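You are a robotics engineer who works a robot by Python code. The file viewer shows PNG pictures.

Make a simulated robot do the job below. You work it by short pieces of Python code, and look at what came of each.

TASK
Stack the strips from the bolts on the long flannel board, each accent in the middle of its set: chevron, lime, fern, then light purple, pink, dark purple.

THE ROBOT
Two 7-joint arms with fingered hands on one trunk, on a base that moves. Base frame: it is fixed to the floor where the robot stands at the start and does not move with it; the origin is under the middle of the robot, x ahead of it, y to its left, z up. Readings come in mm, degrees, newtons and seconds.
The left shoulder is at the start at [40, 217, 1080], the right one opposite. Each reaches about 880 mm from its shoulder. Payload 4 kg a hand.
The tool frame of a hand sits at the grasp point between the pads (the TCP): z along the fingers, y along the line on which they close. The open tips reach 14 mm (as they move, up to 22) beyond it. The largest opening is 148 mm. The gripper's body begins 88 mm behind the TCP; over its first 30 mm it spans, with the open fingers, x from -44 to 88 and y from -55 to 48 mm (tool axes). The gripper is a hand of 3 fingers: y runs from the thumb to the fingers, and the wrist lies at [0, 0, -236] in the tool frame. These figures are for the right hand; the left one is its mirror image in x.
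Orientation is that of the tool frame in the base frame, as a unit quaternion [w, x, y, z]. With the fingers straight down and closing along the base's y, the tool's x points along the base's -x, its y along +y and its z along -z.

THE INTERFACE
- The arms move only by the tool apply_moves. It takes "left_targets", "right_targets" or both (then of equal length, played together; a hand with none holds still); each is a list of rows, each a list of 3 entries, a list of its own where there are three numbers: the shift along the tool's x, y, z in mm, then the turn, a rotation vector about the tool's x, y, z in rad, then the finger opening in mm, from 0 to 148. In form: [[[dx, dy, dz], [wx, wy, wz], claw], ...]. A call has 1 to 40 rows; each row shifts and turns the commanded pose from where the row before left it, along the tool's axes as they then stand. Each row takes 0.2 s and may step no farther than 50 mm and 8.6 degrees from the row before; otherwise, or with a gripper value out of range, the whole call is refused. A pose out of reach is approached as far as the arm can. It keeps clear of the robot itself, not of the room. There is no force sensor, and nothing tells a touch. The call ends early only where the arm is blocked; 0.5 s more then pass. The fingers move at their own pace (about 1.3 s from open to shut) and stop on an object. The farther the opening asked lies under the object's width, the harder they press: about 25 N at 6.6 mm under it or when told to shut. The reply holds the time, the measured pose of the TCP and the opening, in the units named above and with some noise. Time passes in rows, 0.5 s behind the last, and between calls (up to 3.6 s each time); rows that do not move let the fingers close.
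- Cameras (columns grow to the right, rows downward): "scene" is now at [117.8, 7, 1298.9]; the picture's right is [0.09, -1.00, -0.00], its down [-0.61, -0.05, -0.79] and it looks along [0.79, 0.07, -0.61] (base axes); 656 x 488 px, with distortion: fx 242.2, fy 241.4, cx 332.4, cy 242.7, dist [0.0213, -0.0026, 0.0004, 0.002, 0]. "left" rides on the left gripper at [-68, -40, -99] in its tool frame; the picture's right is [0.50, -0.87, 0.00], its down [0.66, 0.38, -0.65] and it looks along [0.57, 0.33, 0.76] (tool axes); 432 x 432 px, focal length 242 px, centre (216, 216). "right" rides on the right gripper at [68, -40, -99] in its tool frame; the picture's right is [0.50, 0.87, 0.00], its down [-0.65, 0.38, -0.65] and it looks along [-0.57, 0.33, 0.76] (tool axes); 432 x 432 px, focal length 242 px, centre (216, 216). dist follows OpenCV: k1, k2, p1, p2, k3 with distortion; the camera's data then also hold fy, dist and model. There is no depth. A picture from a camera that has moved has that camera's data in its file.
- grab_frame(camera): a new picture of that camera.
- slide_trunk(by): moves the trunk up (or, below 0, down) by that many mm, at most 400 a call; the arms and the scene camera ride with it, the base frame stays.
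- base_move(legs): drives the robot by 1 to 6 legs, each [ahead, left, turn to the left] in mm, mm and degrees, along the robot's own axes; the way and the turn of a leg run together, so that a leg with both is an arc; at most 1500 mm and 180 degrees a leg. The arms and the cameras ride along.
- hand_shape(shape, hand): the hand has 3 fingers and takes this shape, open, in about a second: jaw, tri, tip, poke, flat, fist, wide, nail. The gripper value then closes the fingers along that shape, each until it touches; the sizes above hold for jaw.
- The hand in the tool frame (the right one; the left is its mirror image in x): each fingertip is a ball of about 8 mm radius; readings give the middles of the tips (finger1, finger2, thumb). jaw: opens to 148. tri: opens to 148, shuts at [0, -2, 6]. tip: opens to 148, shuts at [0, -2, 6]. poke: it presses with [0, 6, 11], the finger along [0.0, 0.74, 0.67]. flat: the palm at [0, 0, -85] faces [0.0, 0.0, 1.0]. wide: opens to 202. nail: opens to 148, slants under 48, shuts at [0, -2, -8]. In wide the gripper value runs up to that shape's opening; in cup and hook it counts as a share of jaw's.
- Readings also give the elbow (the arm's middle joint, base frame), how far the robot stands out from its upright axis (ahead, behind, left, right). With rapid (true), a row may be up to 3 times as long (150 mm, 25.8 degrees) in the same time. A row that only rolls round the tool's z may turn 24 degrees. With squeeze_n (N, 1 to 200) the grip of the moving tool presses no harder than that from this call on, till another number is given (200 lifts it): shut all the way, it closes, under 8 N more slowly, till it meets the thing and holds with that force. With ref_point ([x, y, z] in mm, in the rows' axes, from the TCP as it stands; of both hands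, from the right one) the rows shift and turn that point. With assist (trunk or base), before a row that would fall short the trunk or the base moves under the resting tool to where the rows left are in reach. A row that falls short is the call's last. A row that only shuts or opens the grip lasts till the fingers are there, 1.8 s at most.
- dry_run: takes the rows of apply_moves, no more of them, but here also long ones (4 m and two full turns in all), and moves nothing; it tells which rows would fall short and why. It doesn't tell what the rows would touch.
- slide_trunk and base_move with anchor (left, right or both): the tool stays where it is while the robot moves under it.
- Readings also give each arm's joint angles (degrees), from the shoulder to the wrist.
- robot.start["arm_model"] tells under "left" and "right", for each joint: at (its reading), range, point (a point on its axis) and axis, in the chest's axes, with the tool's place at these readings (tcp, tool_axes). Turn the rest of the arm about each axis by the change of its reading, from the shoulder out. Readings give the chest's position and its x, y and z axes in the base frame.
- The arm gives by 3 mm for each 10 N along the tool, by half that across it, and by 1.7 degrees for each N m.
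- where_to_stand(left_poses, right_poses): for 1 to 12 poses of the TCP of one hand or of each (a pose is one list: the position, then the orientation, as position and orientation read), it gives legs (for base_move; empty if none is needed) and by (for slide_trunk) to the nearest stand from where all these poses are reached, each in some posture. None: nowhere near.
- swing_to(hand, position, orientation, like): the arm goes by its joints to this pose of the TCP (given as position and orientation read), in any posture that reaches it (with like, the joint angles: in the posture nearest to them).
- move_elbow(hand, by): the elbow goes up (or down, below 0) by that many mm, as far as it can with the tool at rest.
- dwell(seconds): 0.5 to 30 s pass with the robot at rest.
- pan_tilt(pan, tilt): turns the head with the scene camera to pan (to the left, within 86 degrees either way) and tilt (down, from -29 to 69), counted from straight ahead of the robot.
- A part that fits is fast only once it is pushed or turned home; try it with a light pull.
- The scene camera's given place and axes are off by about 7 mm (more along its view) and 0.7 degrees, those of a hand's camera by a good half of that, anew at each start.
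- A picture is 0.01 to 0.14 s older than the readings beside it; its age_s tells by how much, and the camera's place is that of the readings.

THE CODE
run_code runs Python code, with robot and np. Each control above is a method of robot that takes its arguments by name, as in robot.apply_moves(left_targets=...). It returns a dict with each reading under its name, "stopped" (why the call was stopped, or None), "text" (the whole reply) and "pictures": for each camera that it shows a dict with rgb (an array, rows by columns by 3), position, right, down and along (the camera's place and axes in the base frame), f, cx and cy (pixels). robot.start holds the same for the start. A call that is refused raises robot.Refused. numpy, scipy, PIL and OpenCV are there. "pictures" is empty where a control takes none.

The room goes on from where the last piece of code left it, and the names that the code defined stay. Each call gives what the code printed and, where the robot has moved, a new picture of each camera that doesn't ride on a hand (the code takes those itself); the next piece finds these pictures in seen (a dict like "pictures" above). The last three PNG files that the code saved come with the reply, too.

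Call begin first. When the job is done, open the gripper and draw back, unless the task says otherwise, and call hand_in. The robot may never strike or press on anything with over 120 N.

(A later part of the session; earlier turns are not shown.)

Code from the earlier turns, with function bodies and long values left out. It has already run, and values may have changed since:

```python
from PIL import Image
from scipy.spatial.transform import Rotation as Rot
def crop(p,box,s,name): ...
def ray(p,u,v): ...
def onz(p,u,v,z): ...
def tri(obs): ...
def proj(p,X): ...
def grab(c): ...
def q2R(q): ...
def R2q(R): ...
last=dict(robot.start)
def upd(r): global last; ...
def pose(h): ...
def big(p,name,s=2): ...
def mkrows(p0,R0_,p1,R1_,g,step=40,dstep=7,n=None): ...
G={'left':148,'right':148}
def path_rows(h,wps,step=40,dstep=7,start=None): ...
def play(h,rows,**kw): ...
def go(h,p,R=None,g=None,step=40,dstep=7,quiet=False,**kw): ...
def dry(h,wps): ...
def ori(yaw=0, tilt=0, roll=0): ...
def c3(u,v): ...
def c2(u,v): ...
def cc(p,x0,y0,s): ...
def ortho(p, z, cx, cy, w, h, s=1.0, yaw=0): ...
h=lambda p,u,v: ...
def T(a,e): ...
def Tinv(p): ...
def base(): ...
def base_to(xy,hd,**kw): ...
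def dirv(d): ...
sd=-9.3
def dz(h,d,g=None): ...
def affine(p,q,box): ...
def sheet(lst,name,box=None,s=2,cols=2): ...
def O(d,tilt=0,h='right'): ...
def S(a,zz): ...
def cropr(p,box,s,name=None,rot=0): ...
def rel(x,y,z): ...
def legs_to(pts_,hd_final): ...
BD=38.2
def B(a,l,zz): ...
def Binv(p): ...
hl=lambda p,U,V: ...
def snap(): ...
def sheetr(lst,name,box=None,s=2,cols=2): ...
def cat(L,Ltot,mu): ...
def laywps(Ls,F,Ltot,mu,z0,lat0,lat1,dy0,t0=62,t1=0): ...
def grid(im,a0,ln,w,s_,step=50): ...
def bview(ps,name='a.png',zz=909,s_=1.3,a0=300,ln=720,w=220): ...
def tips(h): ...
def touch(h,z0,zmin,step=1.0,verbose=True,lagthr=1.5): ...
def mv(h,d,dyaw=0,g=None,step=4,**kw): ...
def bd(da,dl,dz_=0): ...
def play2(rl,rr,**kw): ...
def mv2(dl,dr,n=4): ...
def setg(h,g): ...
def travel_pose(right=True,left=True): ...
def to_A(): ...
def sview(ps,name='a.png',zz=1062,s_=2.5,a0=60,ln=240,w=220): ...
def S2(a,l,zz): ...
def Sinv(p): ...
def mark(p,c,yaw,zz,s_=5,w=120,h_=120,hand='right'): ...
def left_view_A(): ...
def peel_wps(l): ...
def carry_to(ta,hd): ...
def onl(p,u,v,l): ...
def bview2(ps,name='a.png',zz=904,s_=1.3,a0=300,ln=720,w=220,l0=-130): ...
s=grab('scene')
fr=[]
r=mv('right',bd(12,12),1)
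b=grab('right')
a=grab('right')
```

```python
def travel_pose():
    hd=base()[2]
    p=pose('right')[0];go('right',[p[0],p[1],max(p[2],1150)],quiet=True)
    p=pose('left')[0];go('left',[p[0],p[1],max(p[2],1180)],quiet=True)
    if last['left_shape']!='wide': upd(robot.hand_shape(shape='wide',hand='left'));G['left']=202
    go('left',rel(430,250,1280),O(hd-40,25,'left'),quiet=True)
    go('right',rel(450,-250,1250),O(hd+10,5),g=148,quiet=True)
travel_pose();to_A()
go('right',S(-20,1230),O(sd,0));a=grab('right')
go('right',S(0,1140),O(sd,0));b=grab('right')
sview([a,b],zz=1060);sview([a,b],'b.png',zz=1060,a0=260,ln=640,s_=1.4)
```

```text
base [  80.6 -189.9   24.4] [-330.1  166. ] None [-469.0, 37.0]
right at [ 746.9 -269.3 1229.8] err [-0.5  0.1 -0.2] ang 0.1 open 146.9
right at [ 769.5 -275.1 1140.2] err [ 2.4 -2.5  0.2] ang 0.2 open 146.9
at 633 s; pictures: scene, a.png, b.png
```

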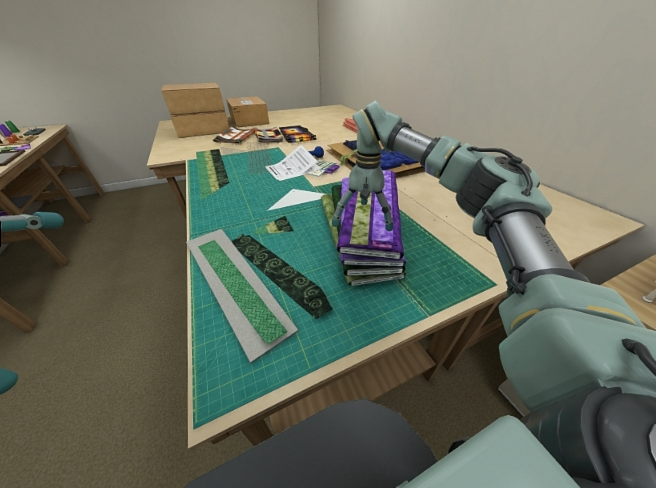

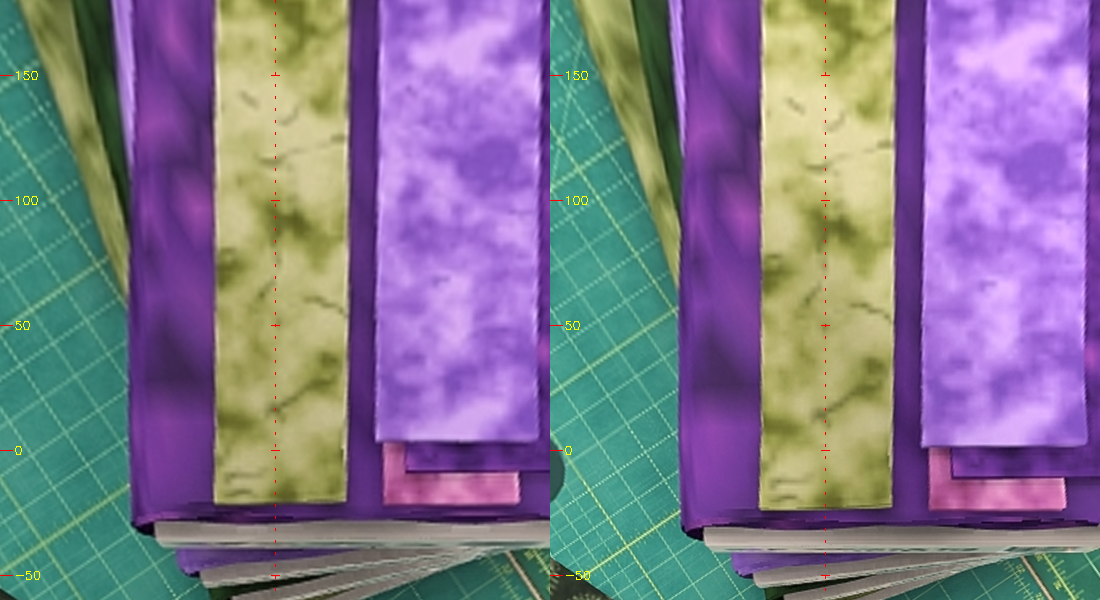

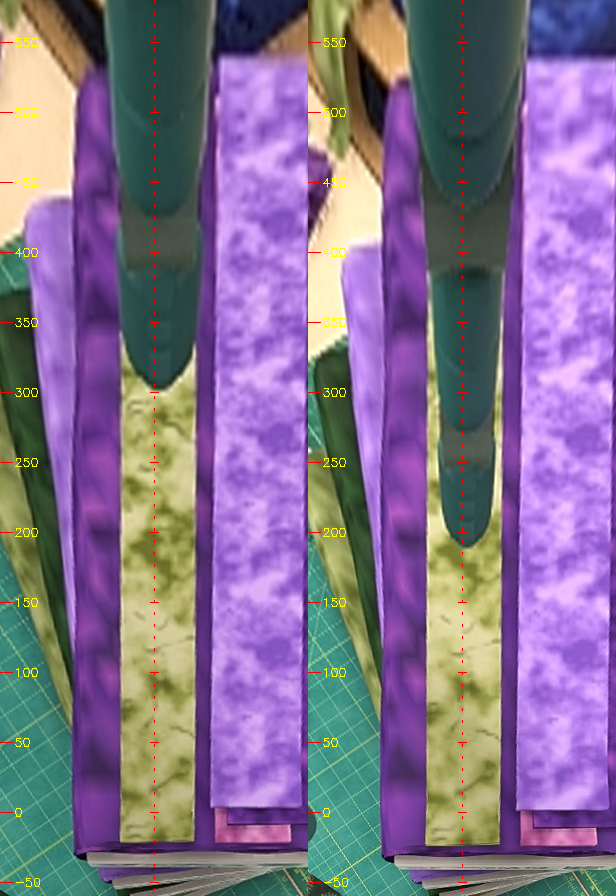

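```python
def hover_touch(pos_fn,s_,l,d,g,ztouch):
    go('right',pos_fn(s_,l,ztouch+40),O(d,0),g=g,quiet=True);setg('right',g)
    go('right',pos_fn(s_,l,ztouch+12),O(d,0),step=8,quiet=True)
    go('right',pos_fn(s_,l,ztouch+5),O(d,0),step=4)
    return touch('right',ztouch+5,ztouch-3.5)
zc=hover_touch(S2,10,1.5,sd,38,1068)
a=grab('right')
Image.fromarray(mark(a,S2(10,0,0),sd,1060)).save('a.png');cropr(a,(116,120,316,300),4,'b.png',180)
```

```text
right at [ 777.9 -271.  1073.4] err [0.7 1.7 0.4] ang 0.7 open 38.3
1072.0 lag 1.2 scale 0.14 [0. 0. 0.] 38.3
1071.0 lag -0.6 scale 0.62 [0. 0. 0.] 38.3
1070.0 lag 0.0 scale 0.22 [0. 0. 0.] 38.3
1069.0 lag 1.1 scale 0.42 [0. 0. 0.] 38.3
1068.0 lag 1.9 scale 0.17 [0.  0.  1.8] 38.7
1067.0 lag 3.1 scale 0.0 [0. 0. 0.] 39.1
at 640 s; pictures: scene, a.png, b.png
```

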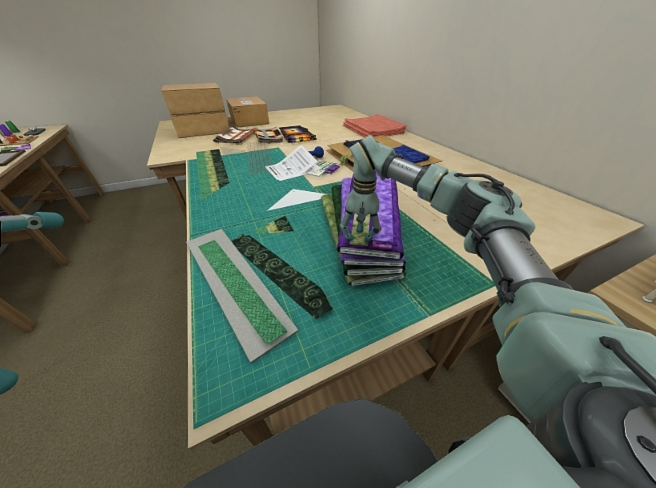

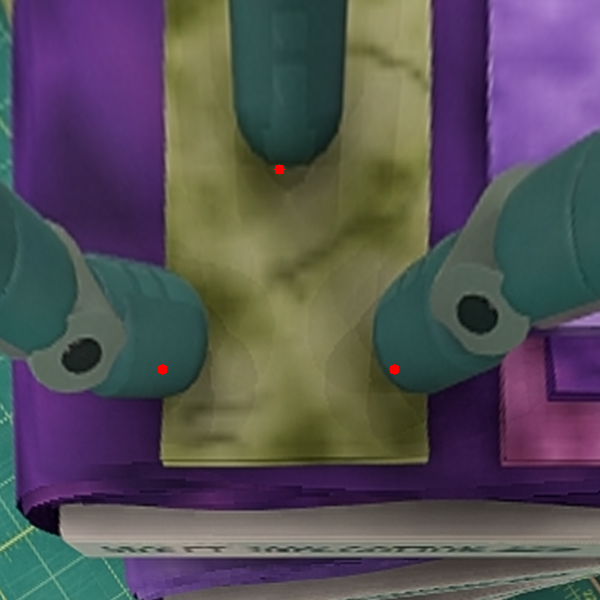

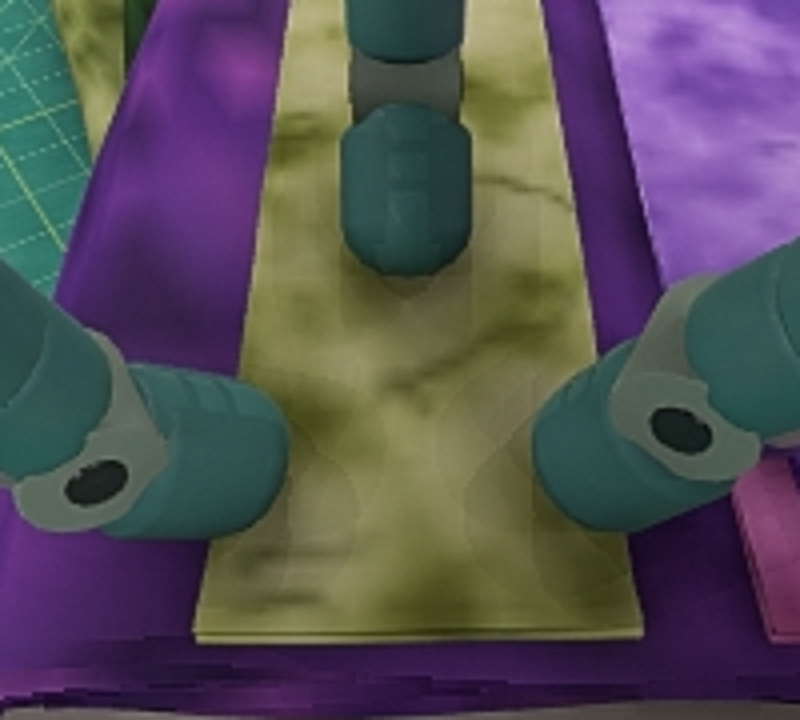

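```python
def pinch(n=8):
    fr=[]
    r=play('right',[[[0,0,0],[0,0,0],0]],squeeze_n=n);print(r['right_position'],r['right_opening'],r['right_fingertips']);fr.append(grab('right'))
    r=play('right',[[[0,0,0],[0,0,0],0]]*6);print(r['right_position'],r['right_opening'],r['right_fingertips']);fr.append(grab('right'))
    r=play('right',[[[0,0,-4],[0,0,0],0]]*3);print(r['right_position'],r['right_opening'],r['right_fingertips']);fr.append(grab('right'))
    r=play('right',[[[0,0,-5],[0,0,0],0]]*4);print(r['right_position'],r['right_opening'],r['right_fingertips']);fr.append(grab('right'))
    sheetr(fr,'a.png',(116,150,316,330),3)
pinch()
```

```text
[778.3, -270.1, 1069.4] 24.4 [[16.7, 9.1, 5.8], [-18.1, 9.9, 5.6], [0.7, -19.4, 5.6]]
[777.3, -269.9, 1070.4] 0.3 [[4.4, 3.2, 6.7], [-5.7, 3.0, 5.0], [0.6, -3.3, 5.7]]
[777.5, -271.2, 1079.5] 0.3 [[4.6, 4.4, 5.4], [-4.9, 5.4, 5.1], [0.6, -3.3, 5.7]]
[777.5, -270.0, 1099.3] 0.3 [[4.6, 4.4, 5.4], [-4.9, 5.4, 5.1], [0.6, -3.3, 5.7]]
at 644 s; pictures: scene, a.png
```

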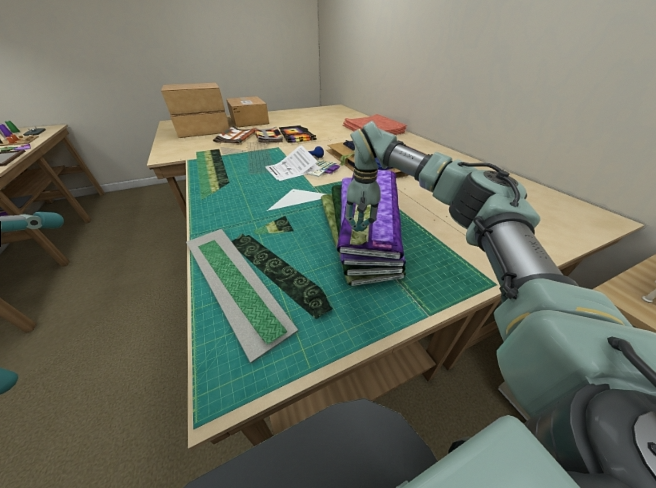

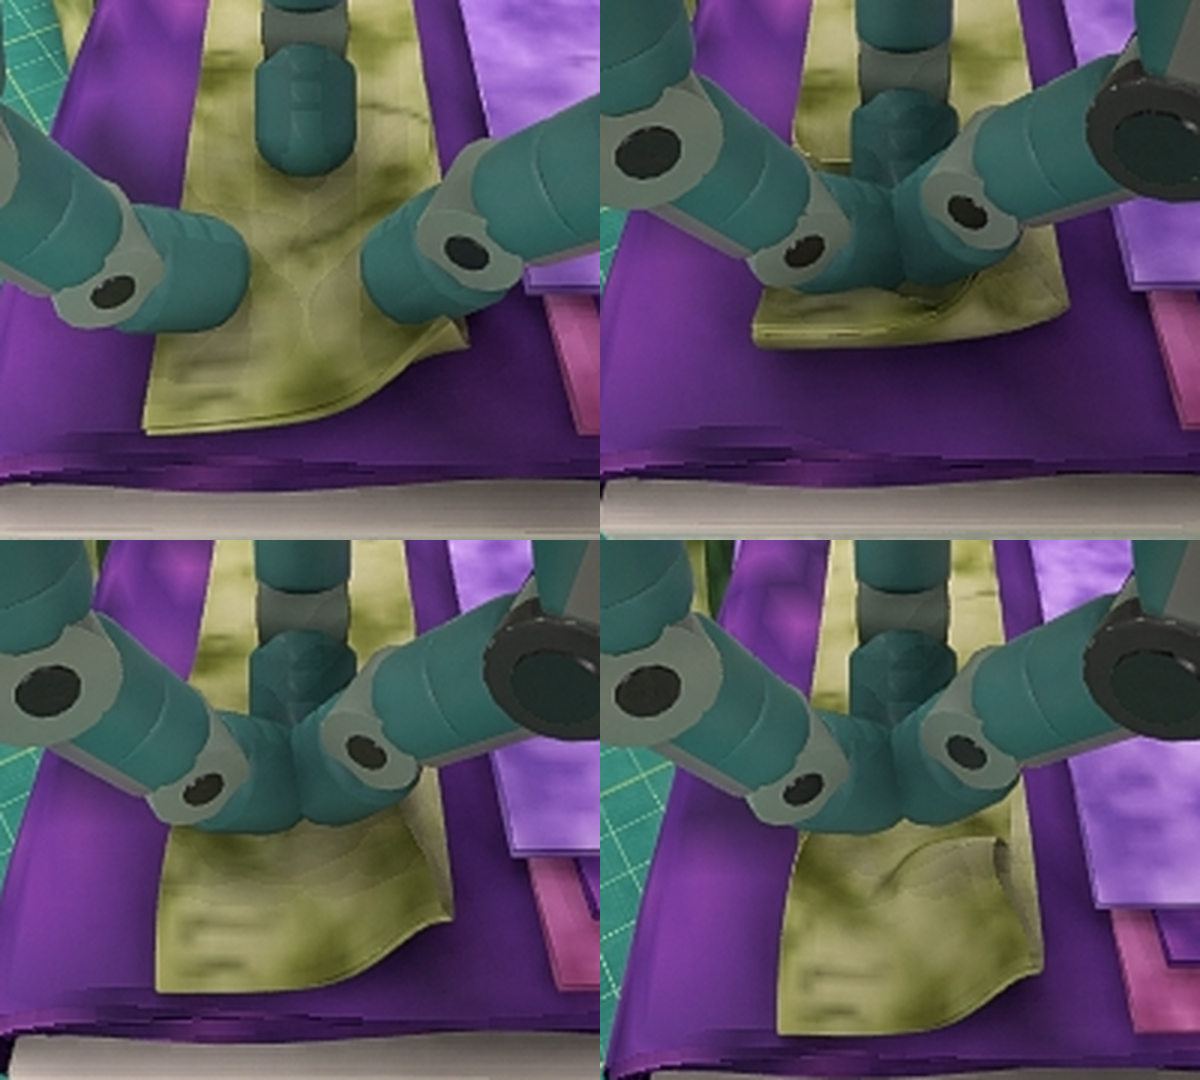

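```python
play('right',[[[0,0,0],[0,0,0],90]],squeeze_n=200)
go('right',S2(0,1.5,1110),O(sd,0));a=grab('right')
go('right',S2(-25,1.5,1100),O(sd,25));b=grab('right')
sheetr([a,b],'b.png',(136,120,296,300),3.8)
Image.fromarray(mark(a,S2(10,0,0),sd,1060)).save('a.png')
```

```text
right at [ 767.2 -272.8 1109.9] err [-0.1 -1.7 -0.1] ang 0.3 open 88.9
right at [ 742.1 -266.1 1100.4] err [-0.6  1.   0.4] ang 0.4 open 88.9
at 647 s; pictures: scene, b.png, a.png
```

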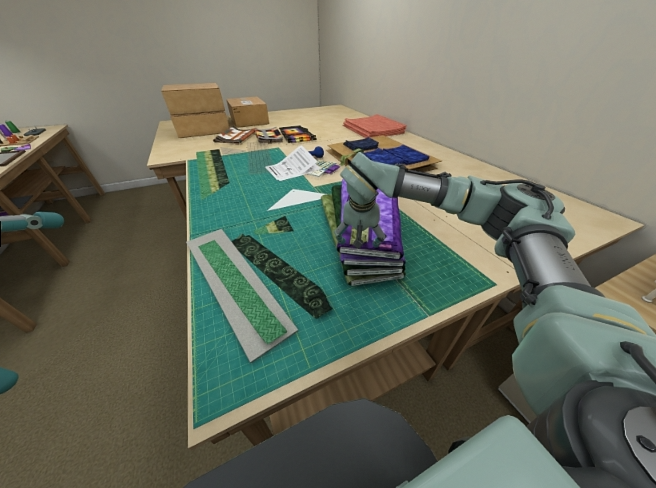

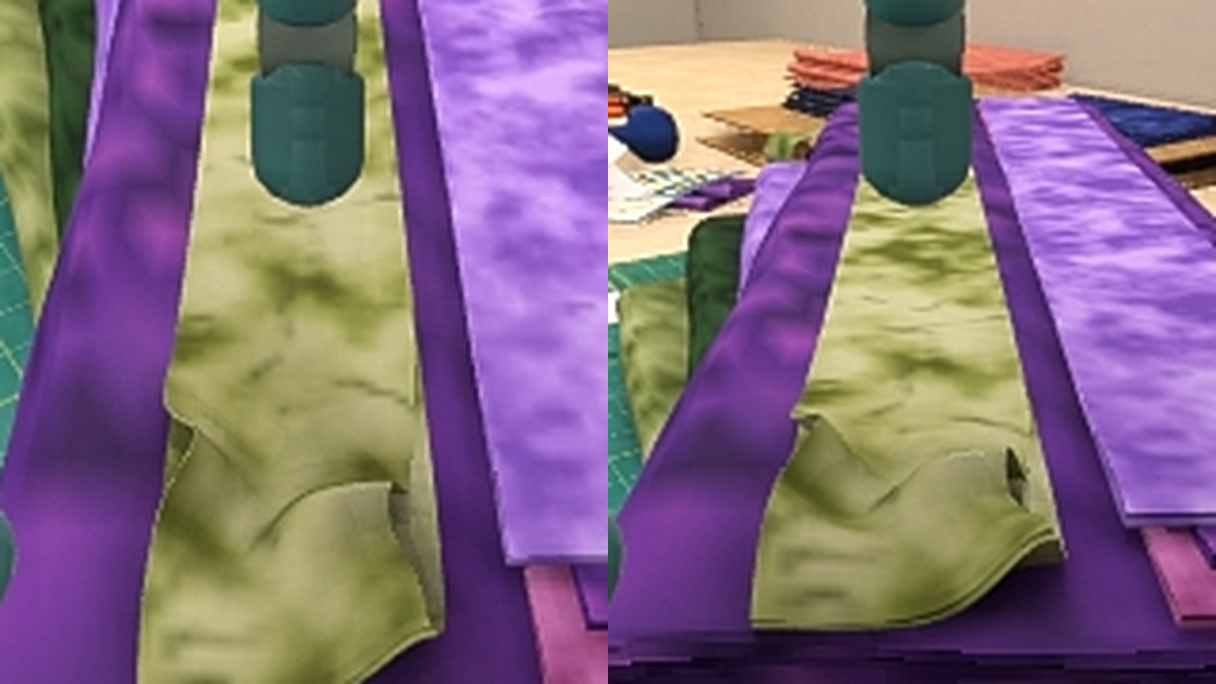

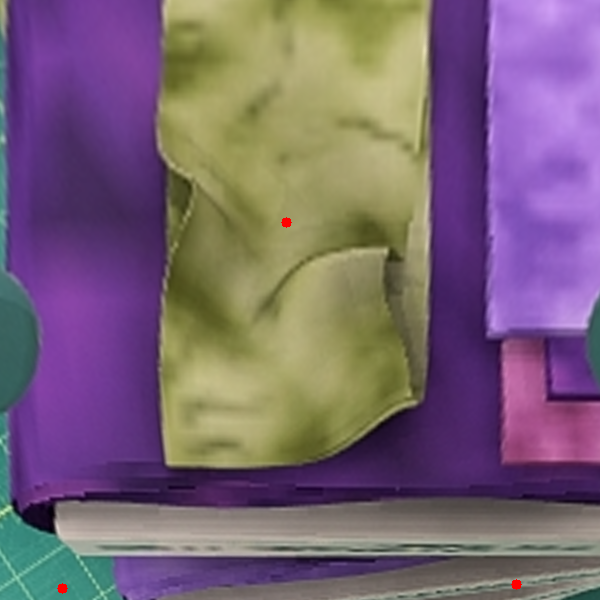

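```python
TW=Rot.from_rotvec(np.radians([1.0,0.5,0]))
def hover_touch(pos_fn,s_,l,d,g,ztouch,over=4):
    R=O(d,0)*TW
    go('right',pos_fn(s_,l,ztouch+40),R,g=g,quiet=True);setg('right',g)
    go('right',pos_fn(s_,l,ztouch+12),R,step=8,quiet=True)
    go('right',pos_fn(s_,l,ztouch+4),R,step=4)
    return touch('right',ztouch+4,ztouch-over,lagthr=over-1.5)
zc=hover_touch(S2,11,1,sd,40,1069.5)
a=grab('right');cropr(a,(116,120,316,300),4,'b.png',180)
pinch(12)
```

```text
right at [ 778.2 -273.8 1074.3] err [ 0.1 -0.4  0.8] ang 0.2 open 39.6
1072.5 lag 0.1 scale 0.53 [0. 0. 0.] 39.6
1071.5 lag 0.7 scale 0.04 [0. 0. 0.] 39.6
1070.5 lag -0.4 scale 0.65 [0. 0. 0.] 39.6
1069.5 lag -0.1 scale 0.22 [0. 0. 0.] 39.6
1068.5 lag 1.0 scale 0.15 [0. 0. 0.] 39.3
1067.5 lag 2.0 scale 0.1 [0. 0. 0.] 39.3
1066.5 lag 2.8 scale -0.01 [0. 0. 0.] 39.4
1065.5 lag 3.7 scale -0.04 [0. 0. 0.] 39.9
[778.3, -273.0, 1070.7] 21.9 [[17.1, 9.6, 6.1], [-19.0, 11.0, 5.4], [0.7, -17.2, 5.9]]
[777.8, -271.9, 1070.7] 0.4 [[8.8, 6.7, 5.9], [-11.0, 7.2, 5.7], [-0.4, -4.4, 5.2]]
[779.5, -276.4, 1076.9] 0.4 [[9.1, 7.1, 6.5], [-9.6, 5.8, 5.2], [-0.4, -4.4, 5.2]]
[778.1, -274.1, 1098.0] 0.4 [[9.1, 7.1, 6.5], [-9.6, 5.8, 5.2], [-0.4, -4.4, 5.2]]
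at 661 s; pictures: scene, b.png, a.png
```

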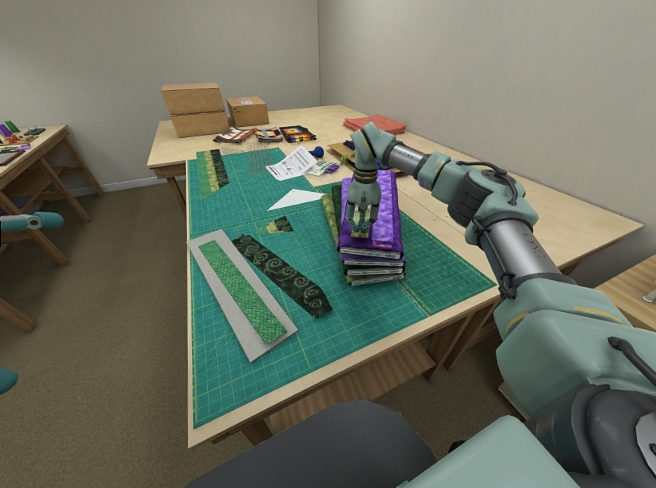

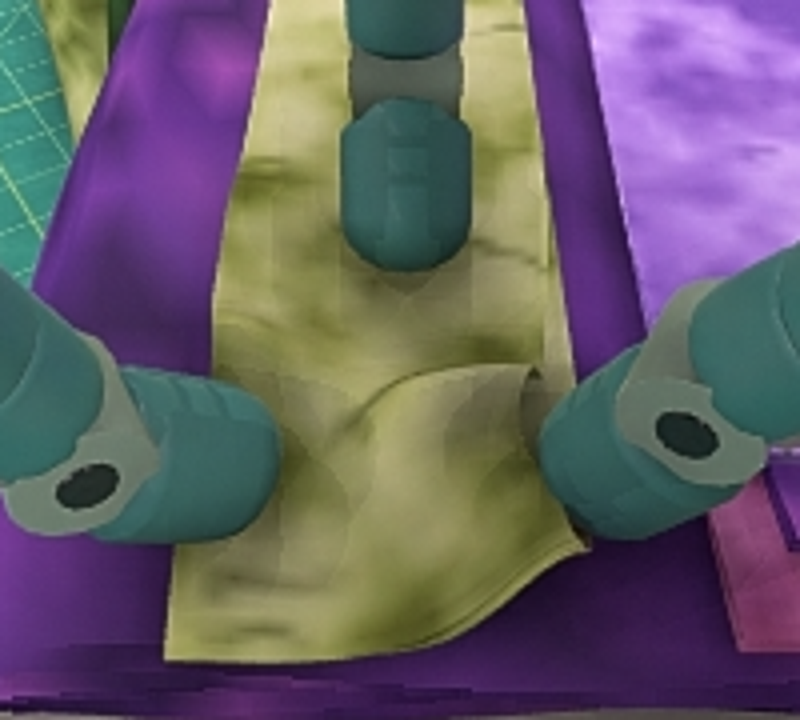

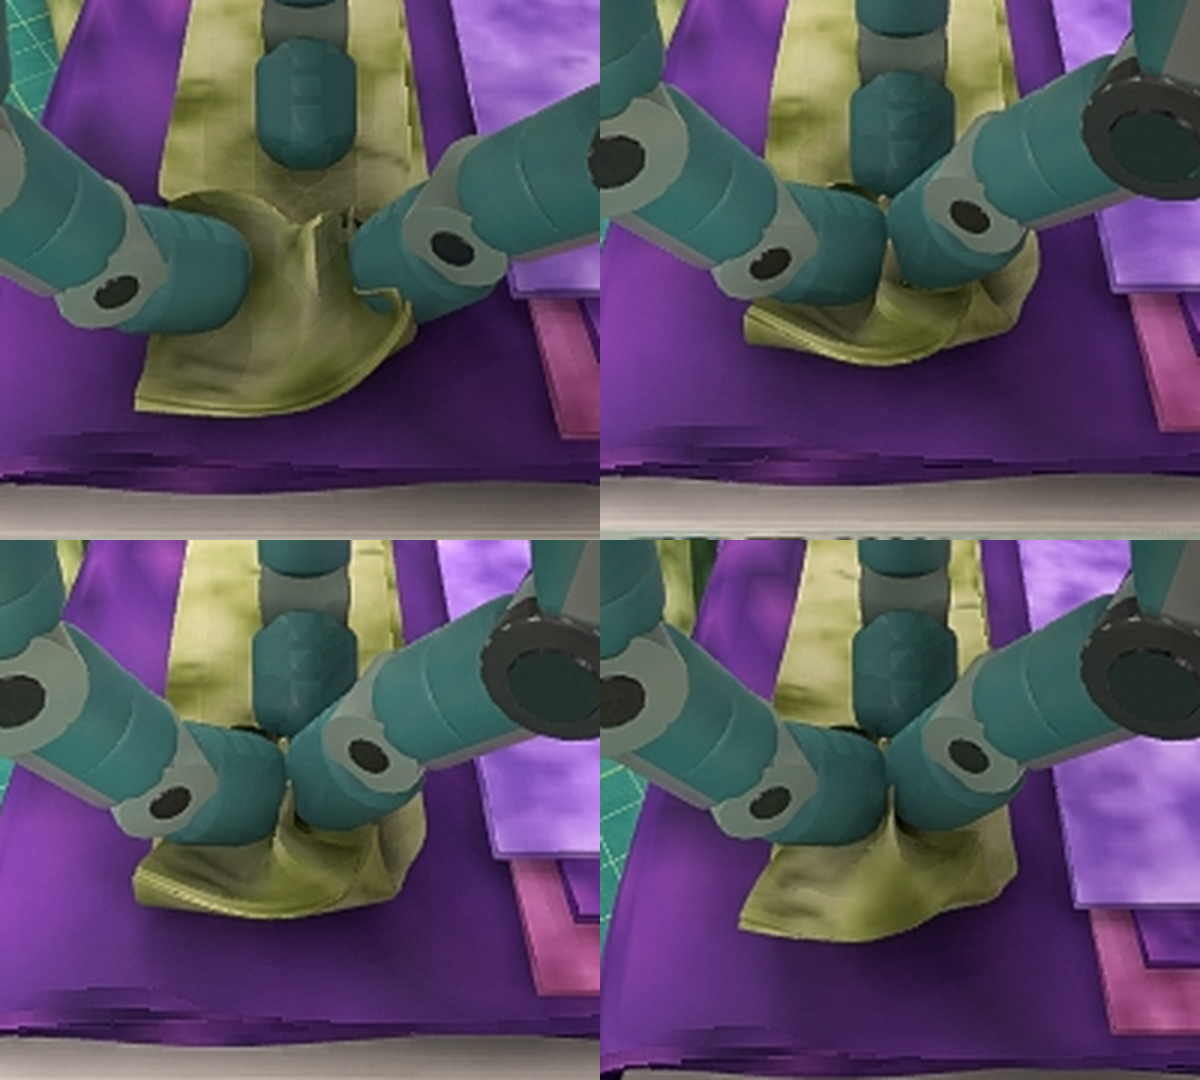

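```python
left_view_A()
w=peel_wps(0);fr=[]
r=play('right',path_rows('right',w[:1],step=10,dstep=3));print(r['right_opening'],r['right_fingertips']);snap();a=grab('right')
r=play('right',path_rows('right',w[1:2],step=15,dstep=4));print(r['right_opening'],r['right_fingertips']);snap();b=grab('right')
sheetr(fr,'a.png',(150,100,370,330),2.8);sheetr([a,b],'b.png',(86,150,346,432),2.3)
```

```text
0.4 [[9.1, 7.1, 6.5], [-9.6, 5.8, 5.2], [-0.4, -4.4, 5.2]]
0.4 [[9.1, 7.1, 6.5], [-9.6, 5.8, 5.2], [-0.4, -4.4, 5.2]]
at 668 s; pictures: scene, a.png, b.png
```

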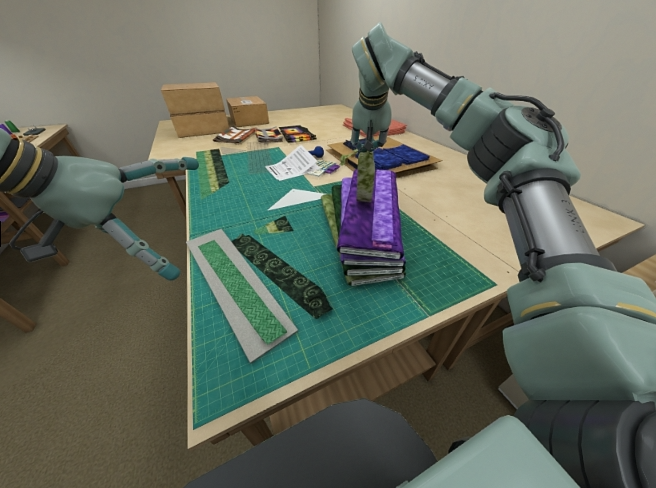

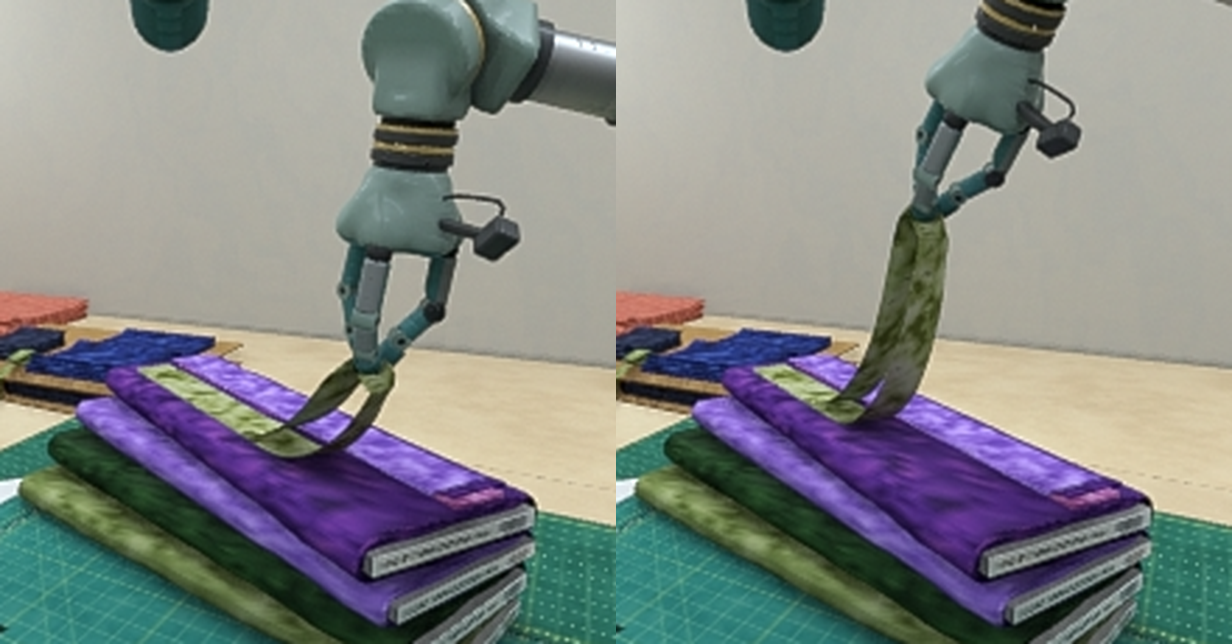

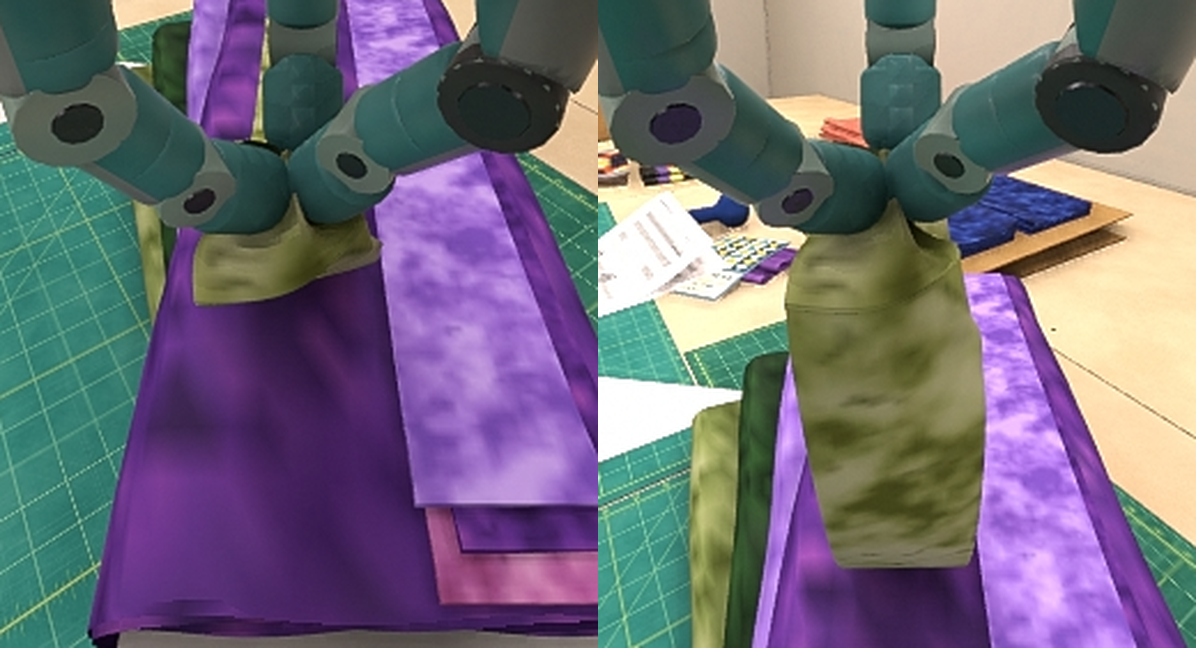

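```python
r=play('right',path_rows('right',w[2:],step=15,dstep=4));print(r['right_opening']);upd(robot.dwell(seconds=1));fr=[];snap()
carry_to(330,-52)
upd(robot.pan_tilt(pan=5,tilt=50))
sheetr(fr,'a.png',(150,0,370,330),2.8,1)
w=[(B(420,0,1540),O(BD-20,62)),(B(545,10,1500),O(BD,62)),(B(545,10,1470),O(BD,62)),(B(400,0,1400),O(BD,60)),(B(200,0,1200),O(BD,35)),(B(-20,-10,930),O(BD,0))]
dry('right',w)
dry('left',[(B(720,100,1200),O(BD+180+30,15,'left')),(B(740,40,1090),O(BD+187,10,'left'))])
```

```text
0.4
base [489.1 534.3 -52.3] [ 342.2 -323.5] None 0.4 [-469.0, 36.0]
every row is in reach
right fingertips at the last pose, as now bent (base frame): [[499.0, -50.0, 922.0], [518.0, -49.0, 924.0], [509.0, -60.0, 923.0]]
every row is in reach
left fingertips at the last pose, as now bent (base frame): [[1046.0, 558.0, 1092.0], [1000.0, 376.0, 1119.0], [1180.0, 424.0, 1095.0]]
at 695 s; pictures: scene, a.png
```

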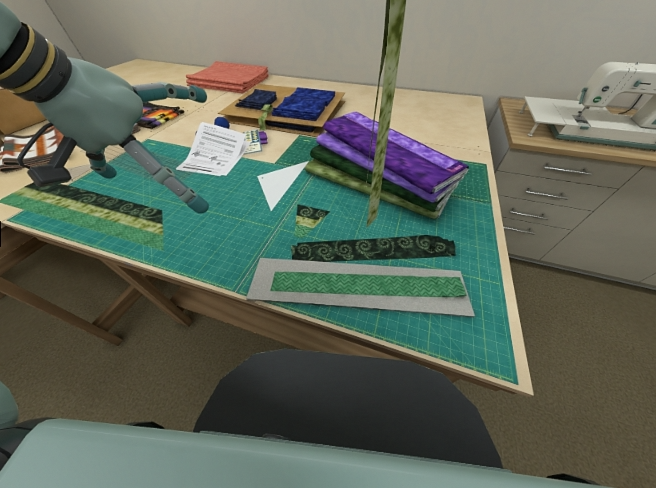

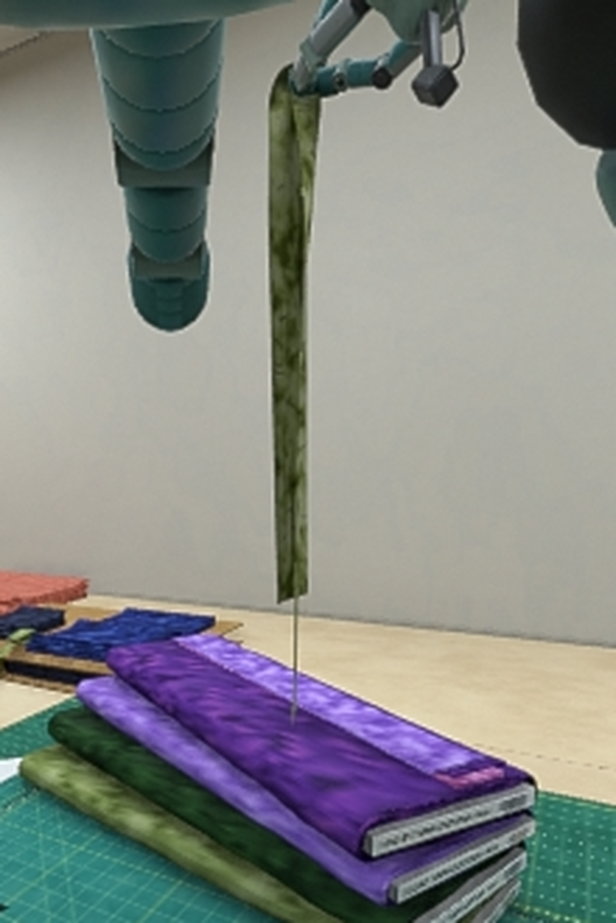

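```python
r=play('left',path_rows('left',[(B(720,100,1230),O(BD+180+30,15,'left')),(B(780,40,1090),O(BD+187,10,'left'))]));print(r['left_joint angles'])
r=play('right',path_rows('right',[(B(420,0,1550),O(BD-20,62)),(B(535,10,1520),O(BD,62))],step=15,dstep=3));print(r['right_joint angles'])
upd(robot.dwell(seconds=3))
fr=[];b=snap();s=grab('scene')
cropr(b,(0,0,432,432),2,'a.png',180);cropr(s,(160,0,480,340),3,'b.png')
```

```text
[94.3, 78.3, -90.5, 99.4, -114.1, 107.5, 24.6]
[113.7, 2.1, -59.2, 66.9, -84.5, 78.4, 84.5]
at 710 s; pictures: scene, a.png, b.png
```

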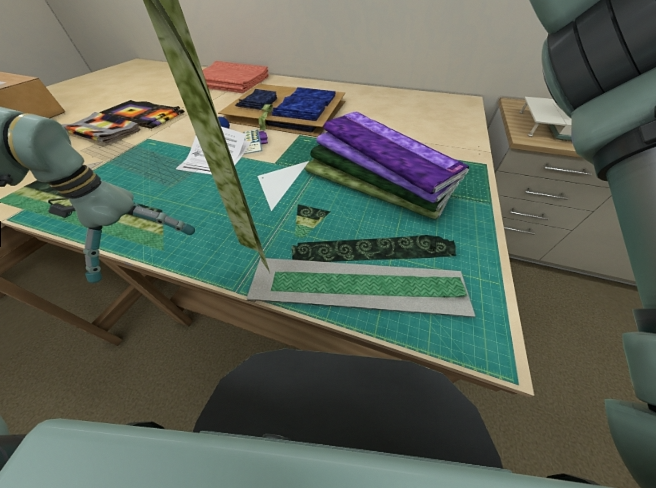

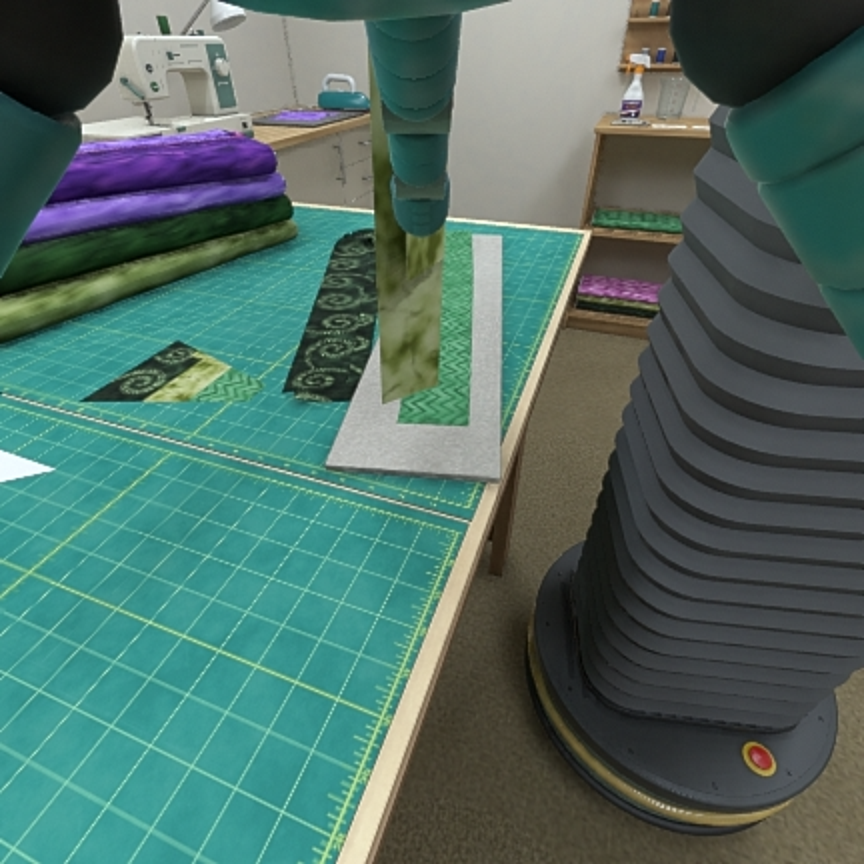

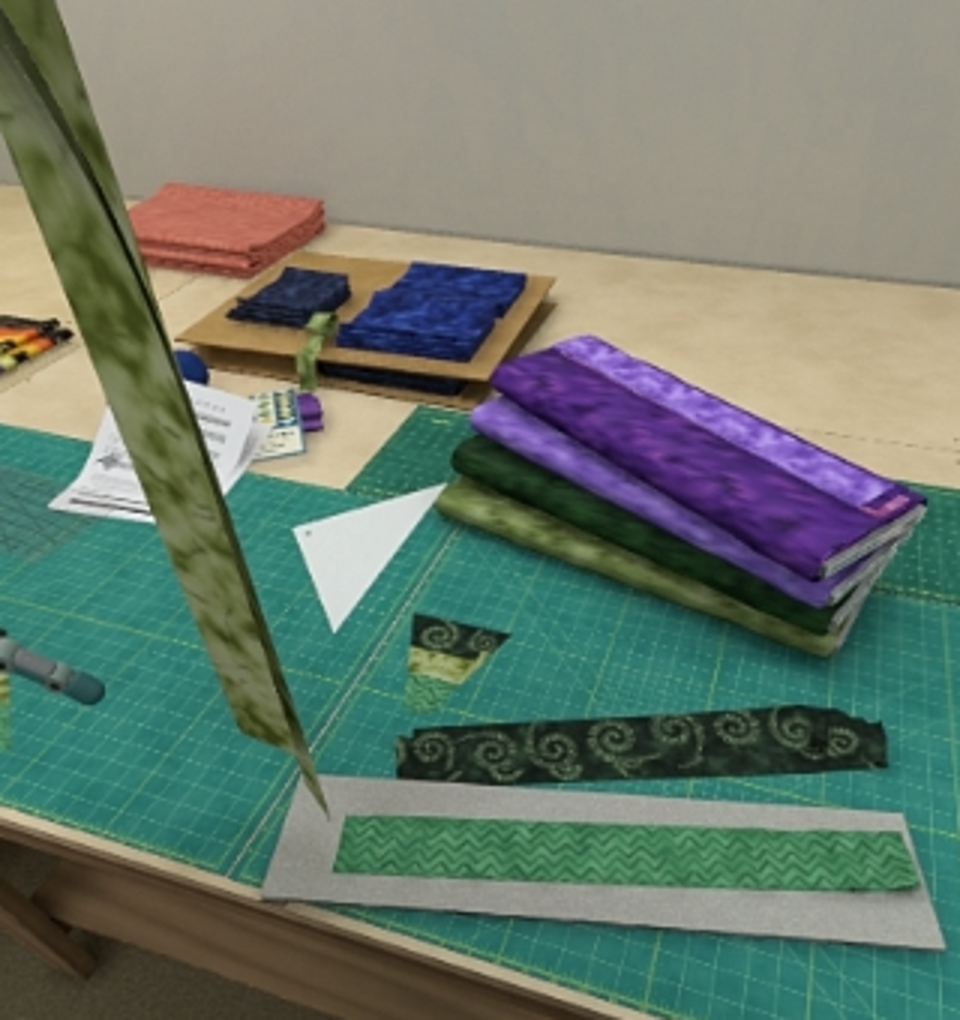

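```python
X,e=tri([hl(b,438,385),(s,269.7,273.3)]);print(Binv(X),e);print(Binv(onz(*hl(b,384,404),X[2])),Binv(onz(*hl(b,438,385),X[2])))
go('right',B(535,10,1520),O(BD-38,62),step=10,dstep=2.5)
upd(robot.dwell(seconds=4))
b=snap();s=grab('scene')
cropr(b,(150,180,280,360),5,'a.png',180);cropr(s,(200,150,320,310),6,'b.png')
```

```text
[530.8  15.2 944.8] [1.9, 1.9]
[561.9 -27.2 944.8] [529.   13.4 944.8]
right at [ 929.7  302.4 1520.6] err [-0.8  0.7  0.6] ang 0.1 open 0.4
at 722 s; pictures: scene, a.png, b.png
```

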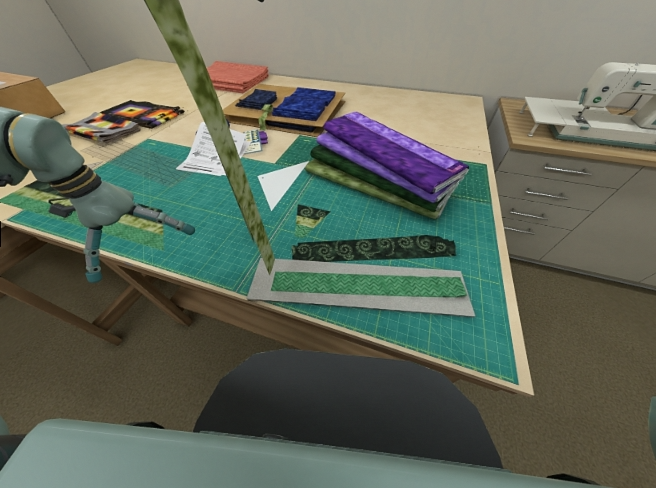

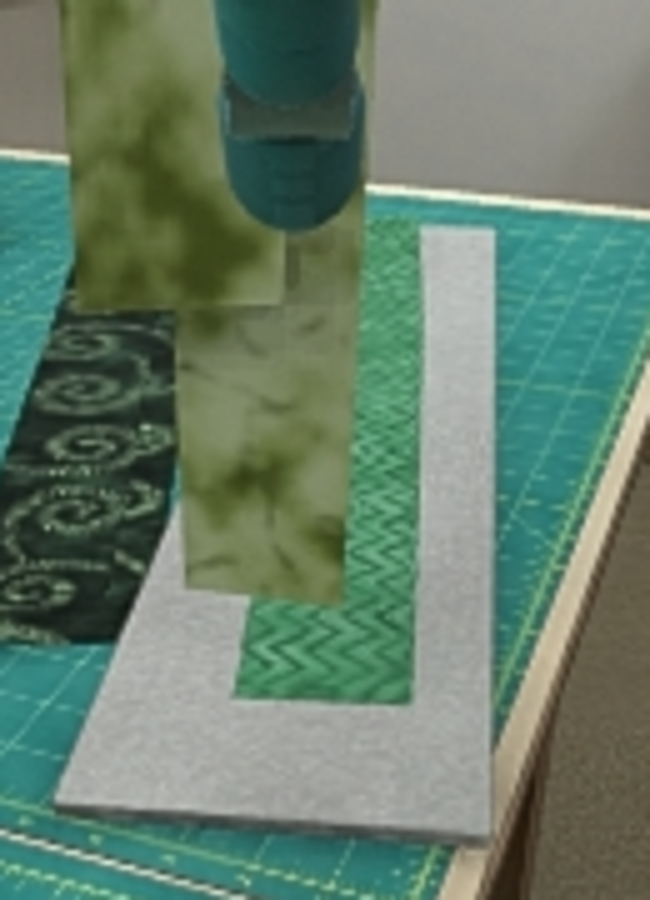

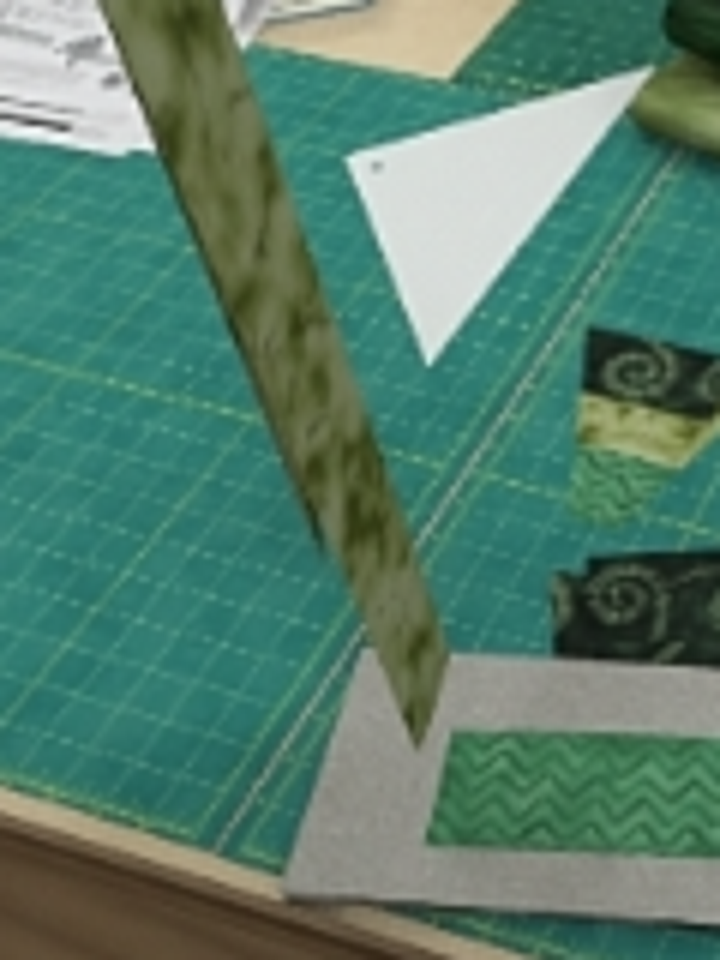

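```python
def cr(p,box,s_): return lambda U,V:(p,box[2]-1-((U+.5)/s_-.5),box[3]-1-((V+.5)/s_-.5))
q=cr(b,(150,180,280,360),5)
cL=Binv(onz(*q(343,605),945));cR=Binv(onz(*q(185,587),945));print(cL,cR,Binv(onz(*q(411,705),911)),Binv(onz(*q(233,698),911)))
mid=(cL+cR)/2;LAT=10+(11-mid[1]);A0=535+(556-mid[0]);print(LAT,A0)
fr=[]
go('right',B(A0,LAT,1510),O(BD-38,62),step=4,dstep=2,quiet=True);upd(robot.dwell(seconds=2))
for a_,z_,t_ in [(A0-2,1478,62),(A0-25,1458,62),(A0-75,1446,61)]:
    go('right',B(a_,LAT,z_),O(BD-38,t_),step=5,dstep=2,quiet=True);snap()
sheetr(fr,'b.png',(150,100,290,260),3,3)
bview(fr,a0=500,ln=300,w=200,s_=1.8,zz=911)
```

```text
[530.1  16.  945. ] [525.5 -40.  945. ] [539.4  41.5 911. ] [542.9 -21.4 911. ]
32.96883008146702 563.2183064533033
at 734 s; pictures: scene, b.png, a.png
```

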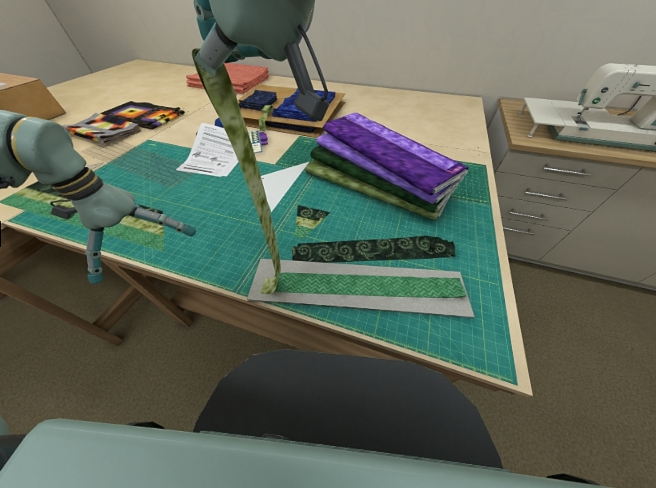

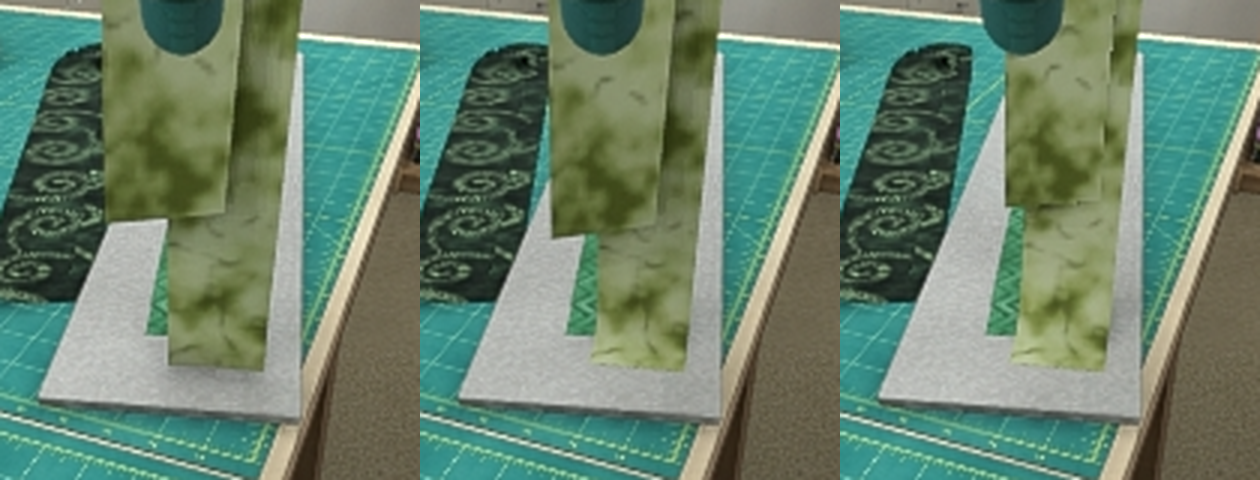

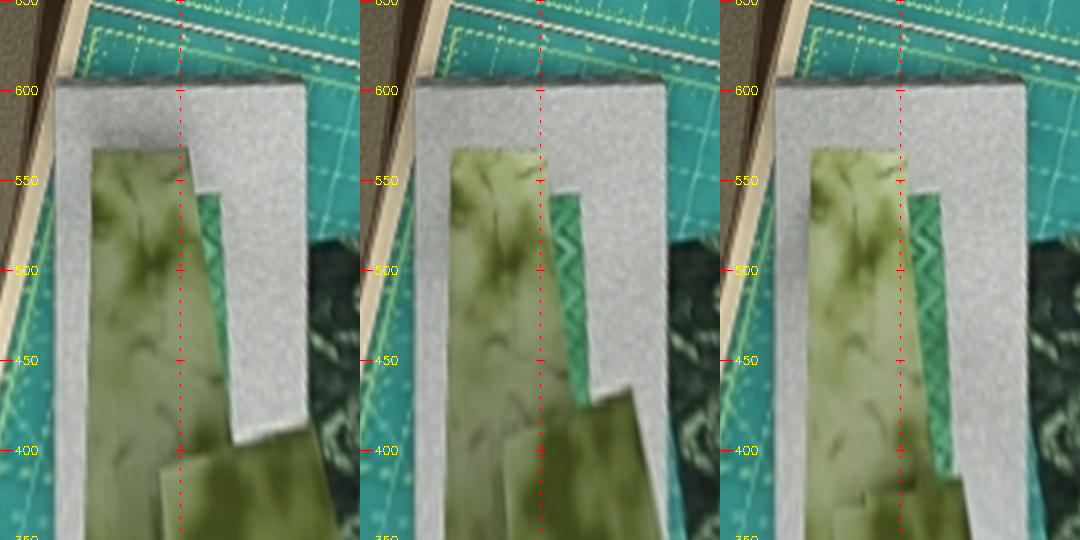

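```python
fr=[];LAT-=12;A0-=14
go('right',B(A0-20,LAT+6,1490),O(BD-38,62),step=6,dstep=2,quiet=True)
go('right',B(A0,LAT,1502),O(BD-38,62),step=3,dstep=2,quiet=True);upd(robot.dwell(seconds=4))
for a_,z_,t_ in [(A0-2,1474,62),(A0-25,1454,62),(A0-75,1442,61)]:
    go('right',B(a_,LAT,z_),O(BD-38,t_),step=5,dstep=2,quiet=True);snap()
bview(fr,a0=500,ln=300,w=200,s_=1.8,zz=911)
```

```text
at 751 s; pictures: scene, a.png
```

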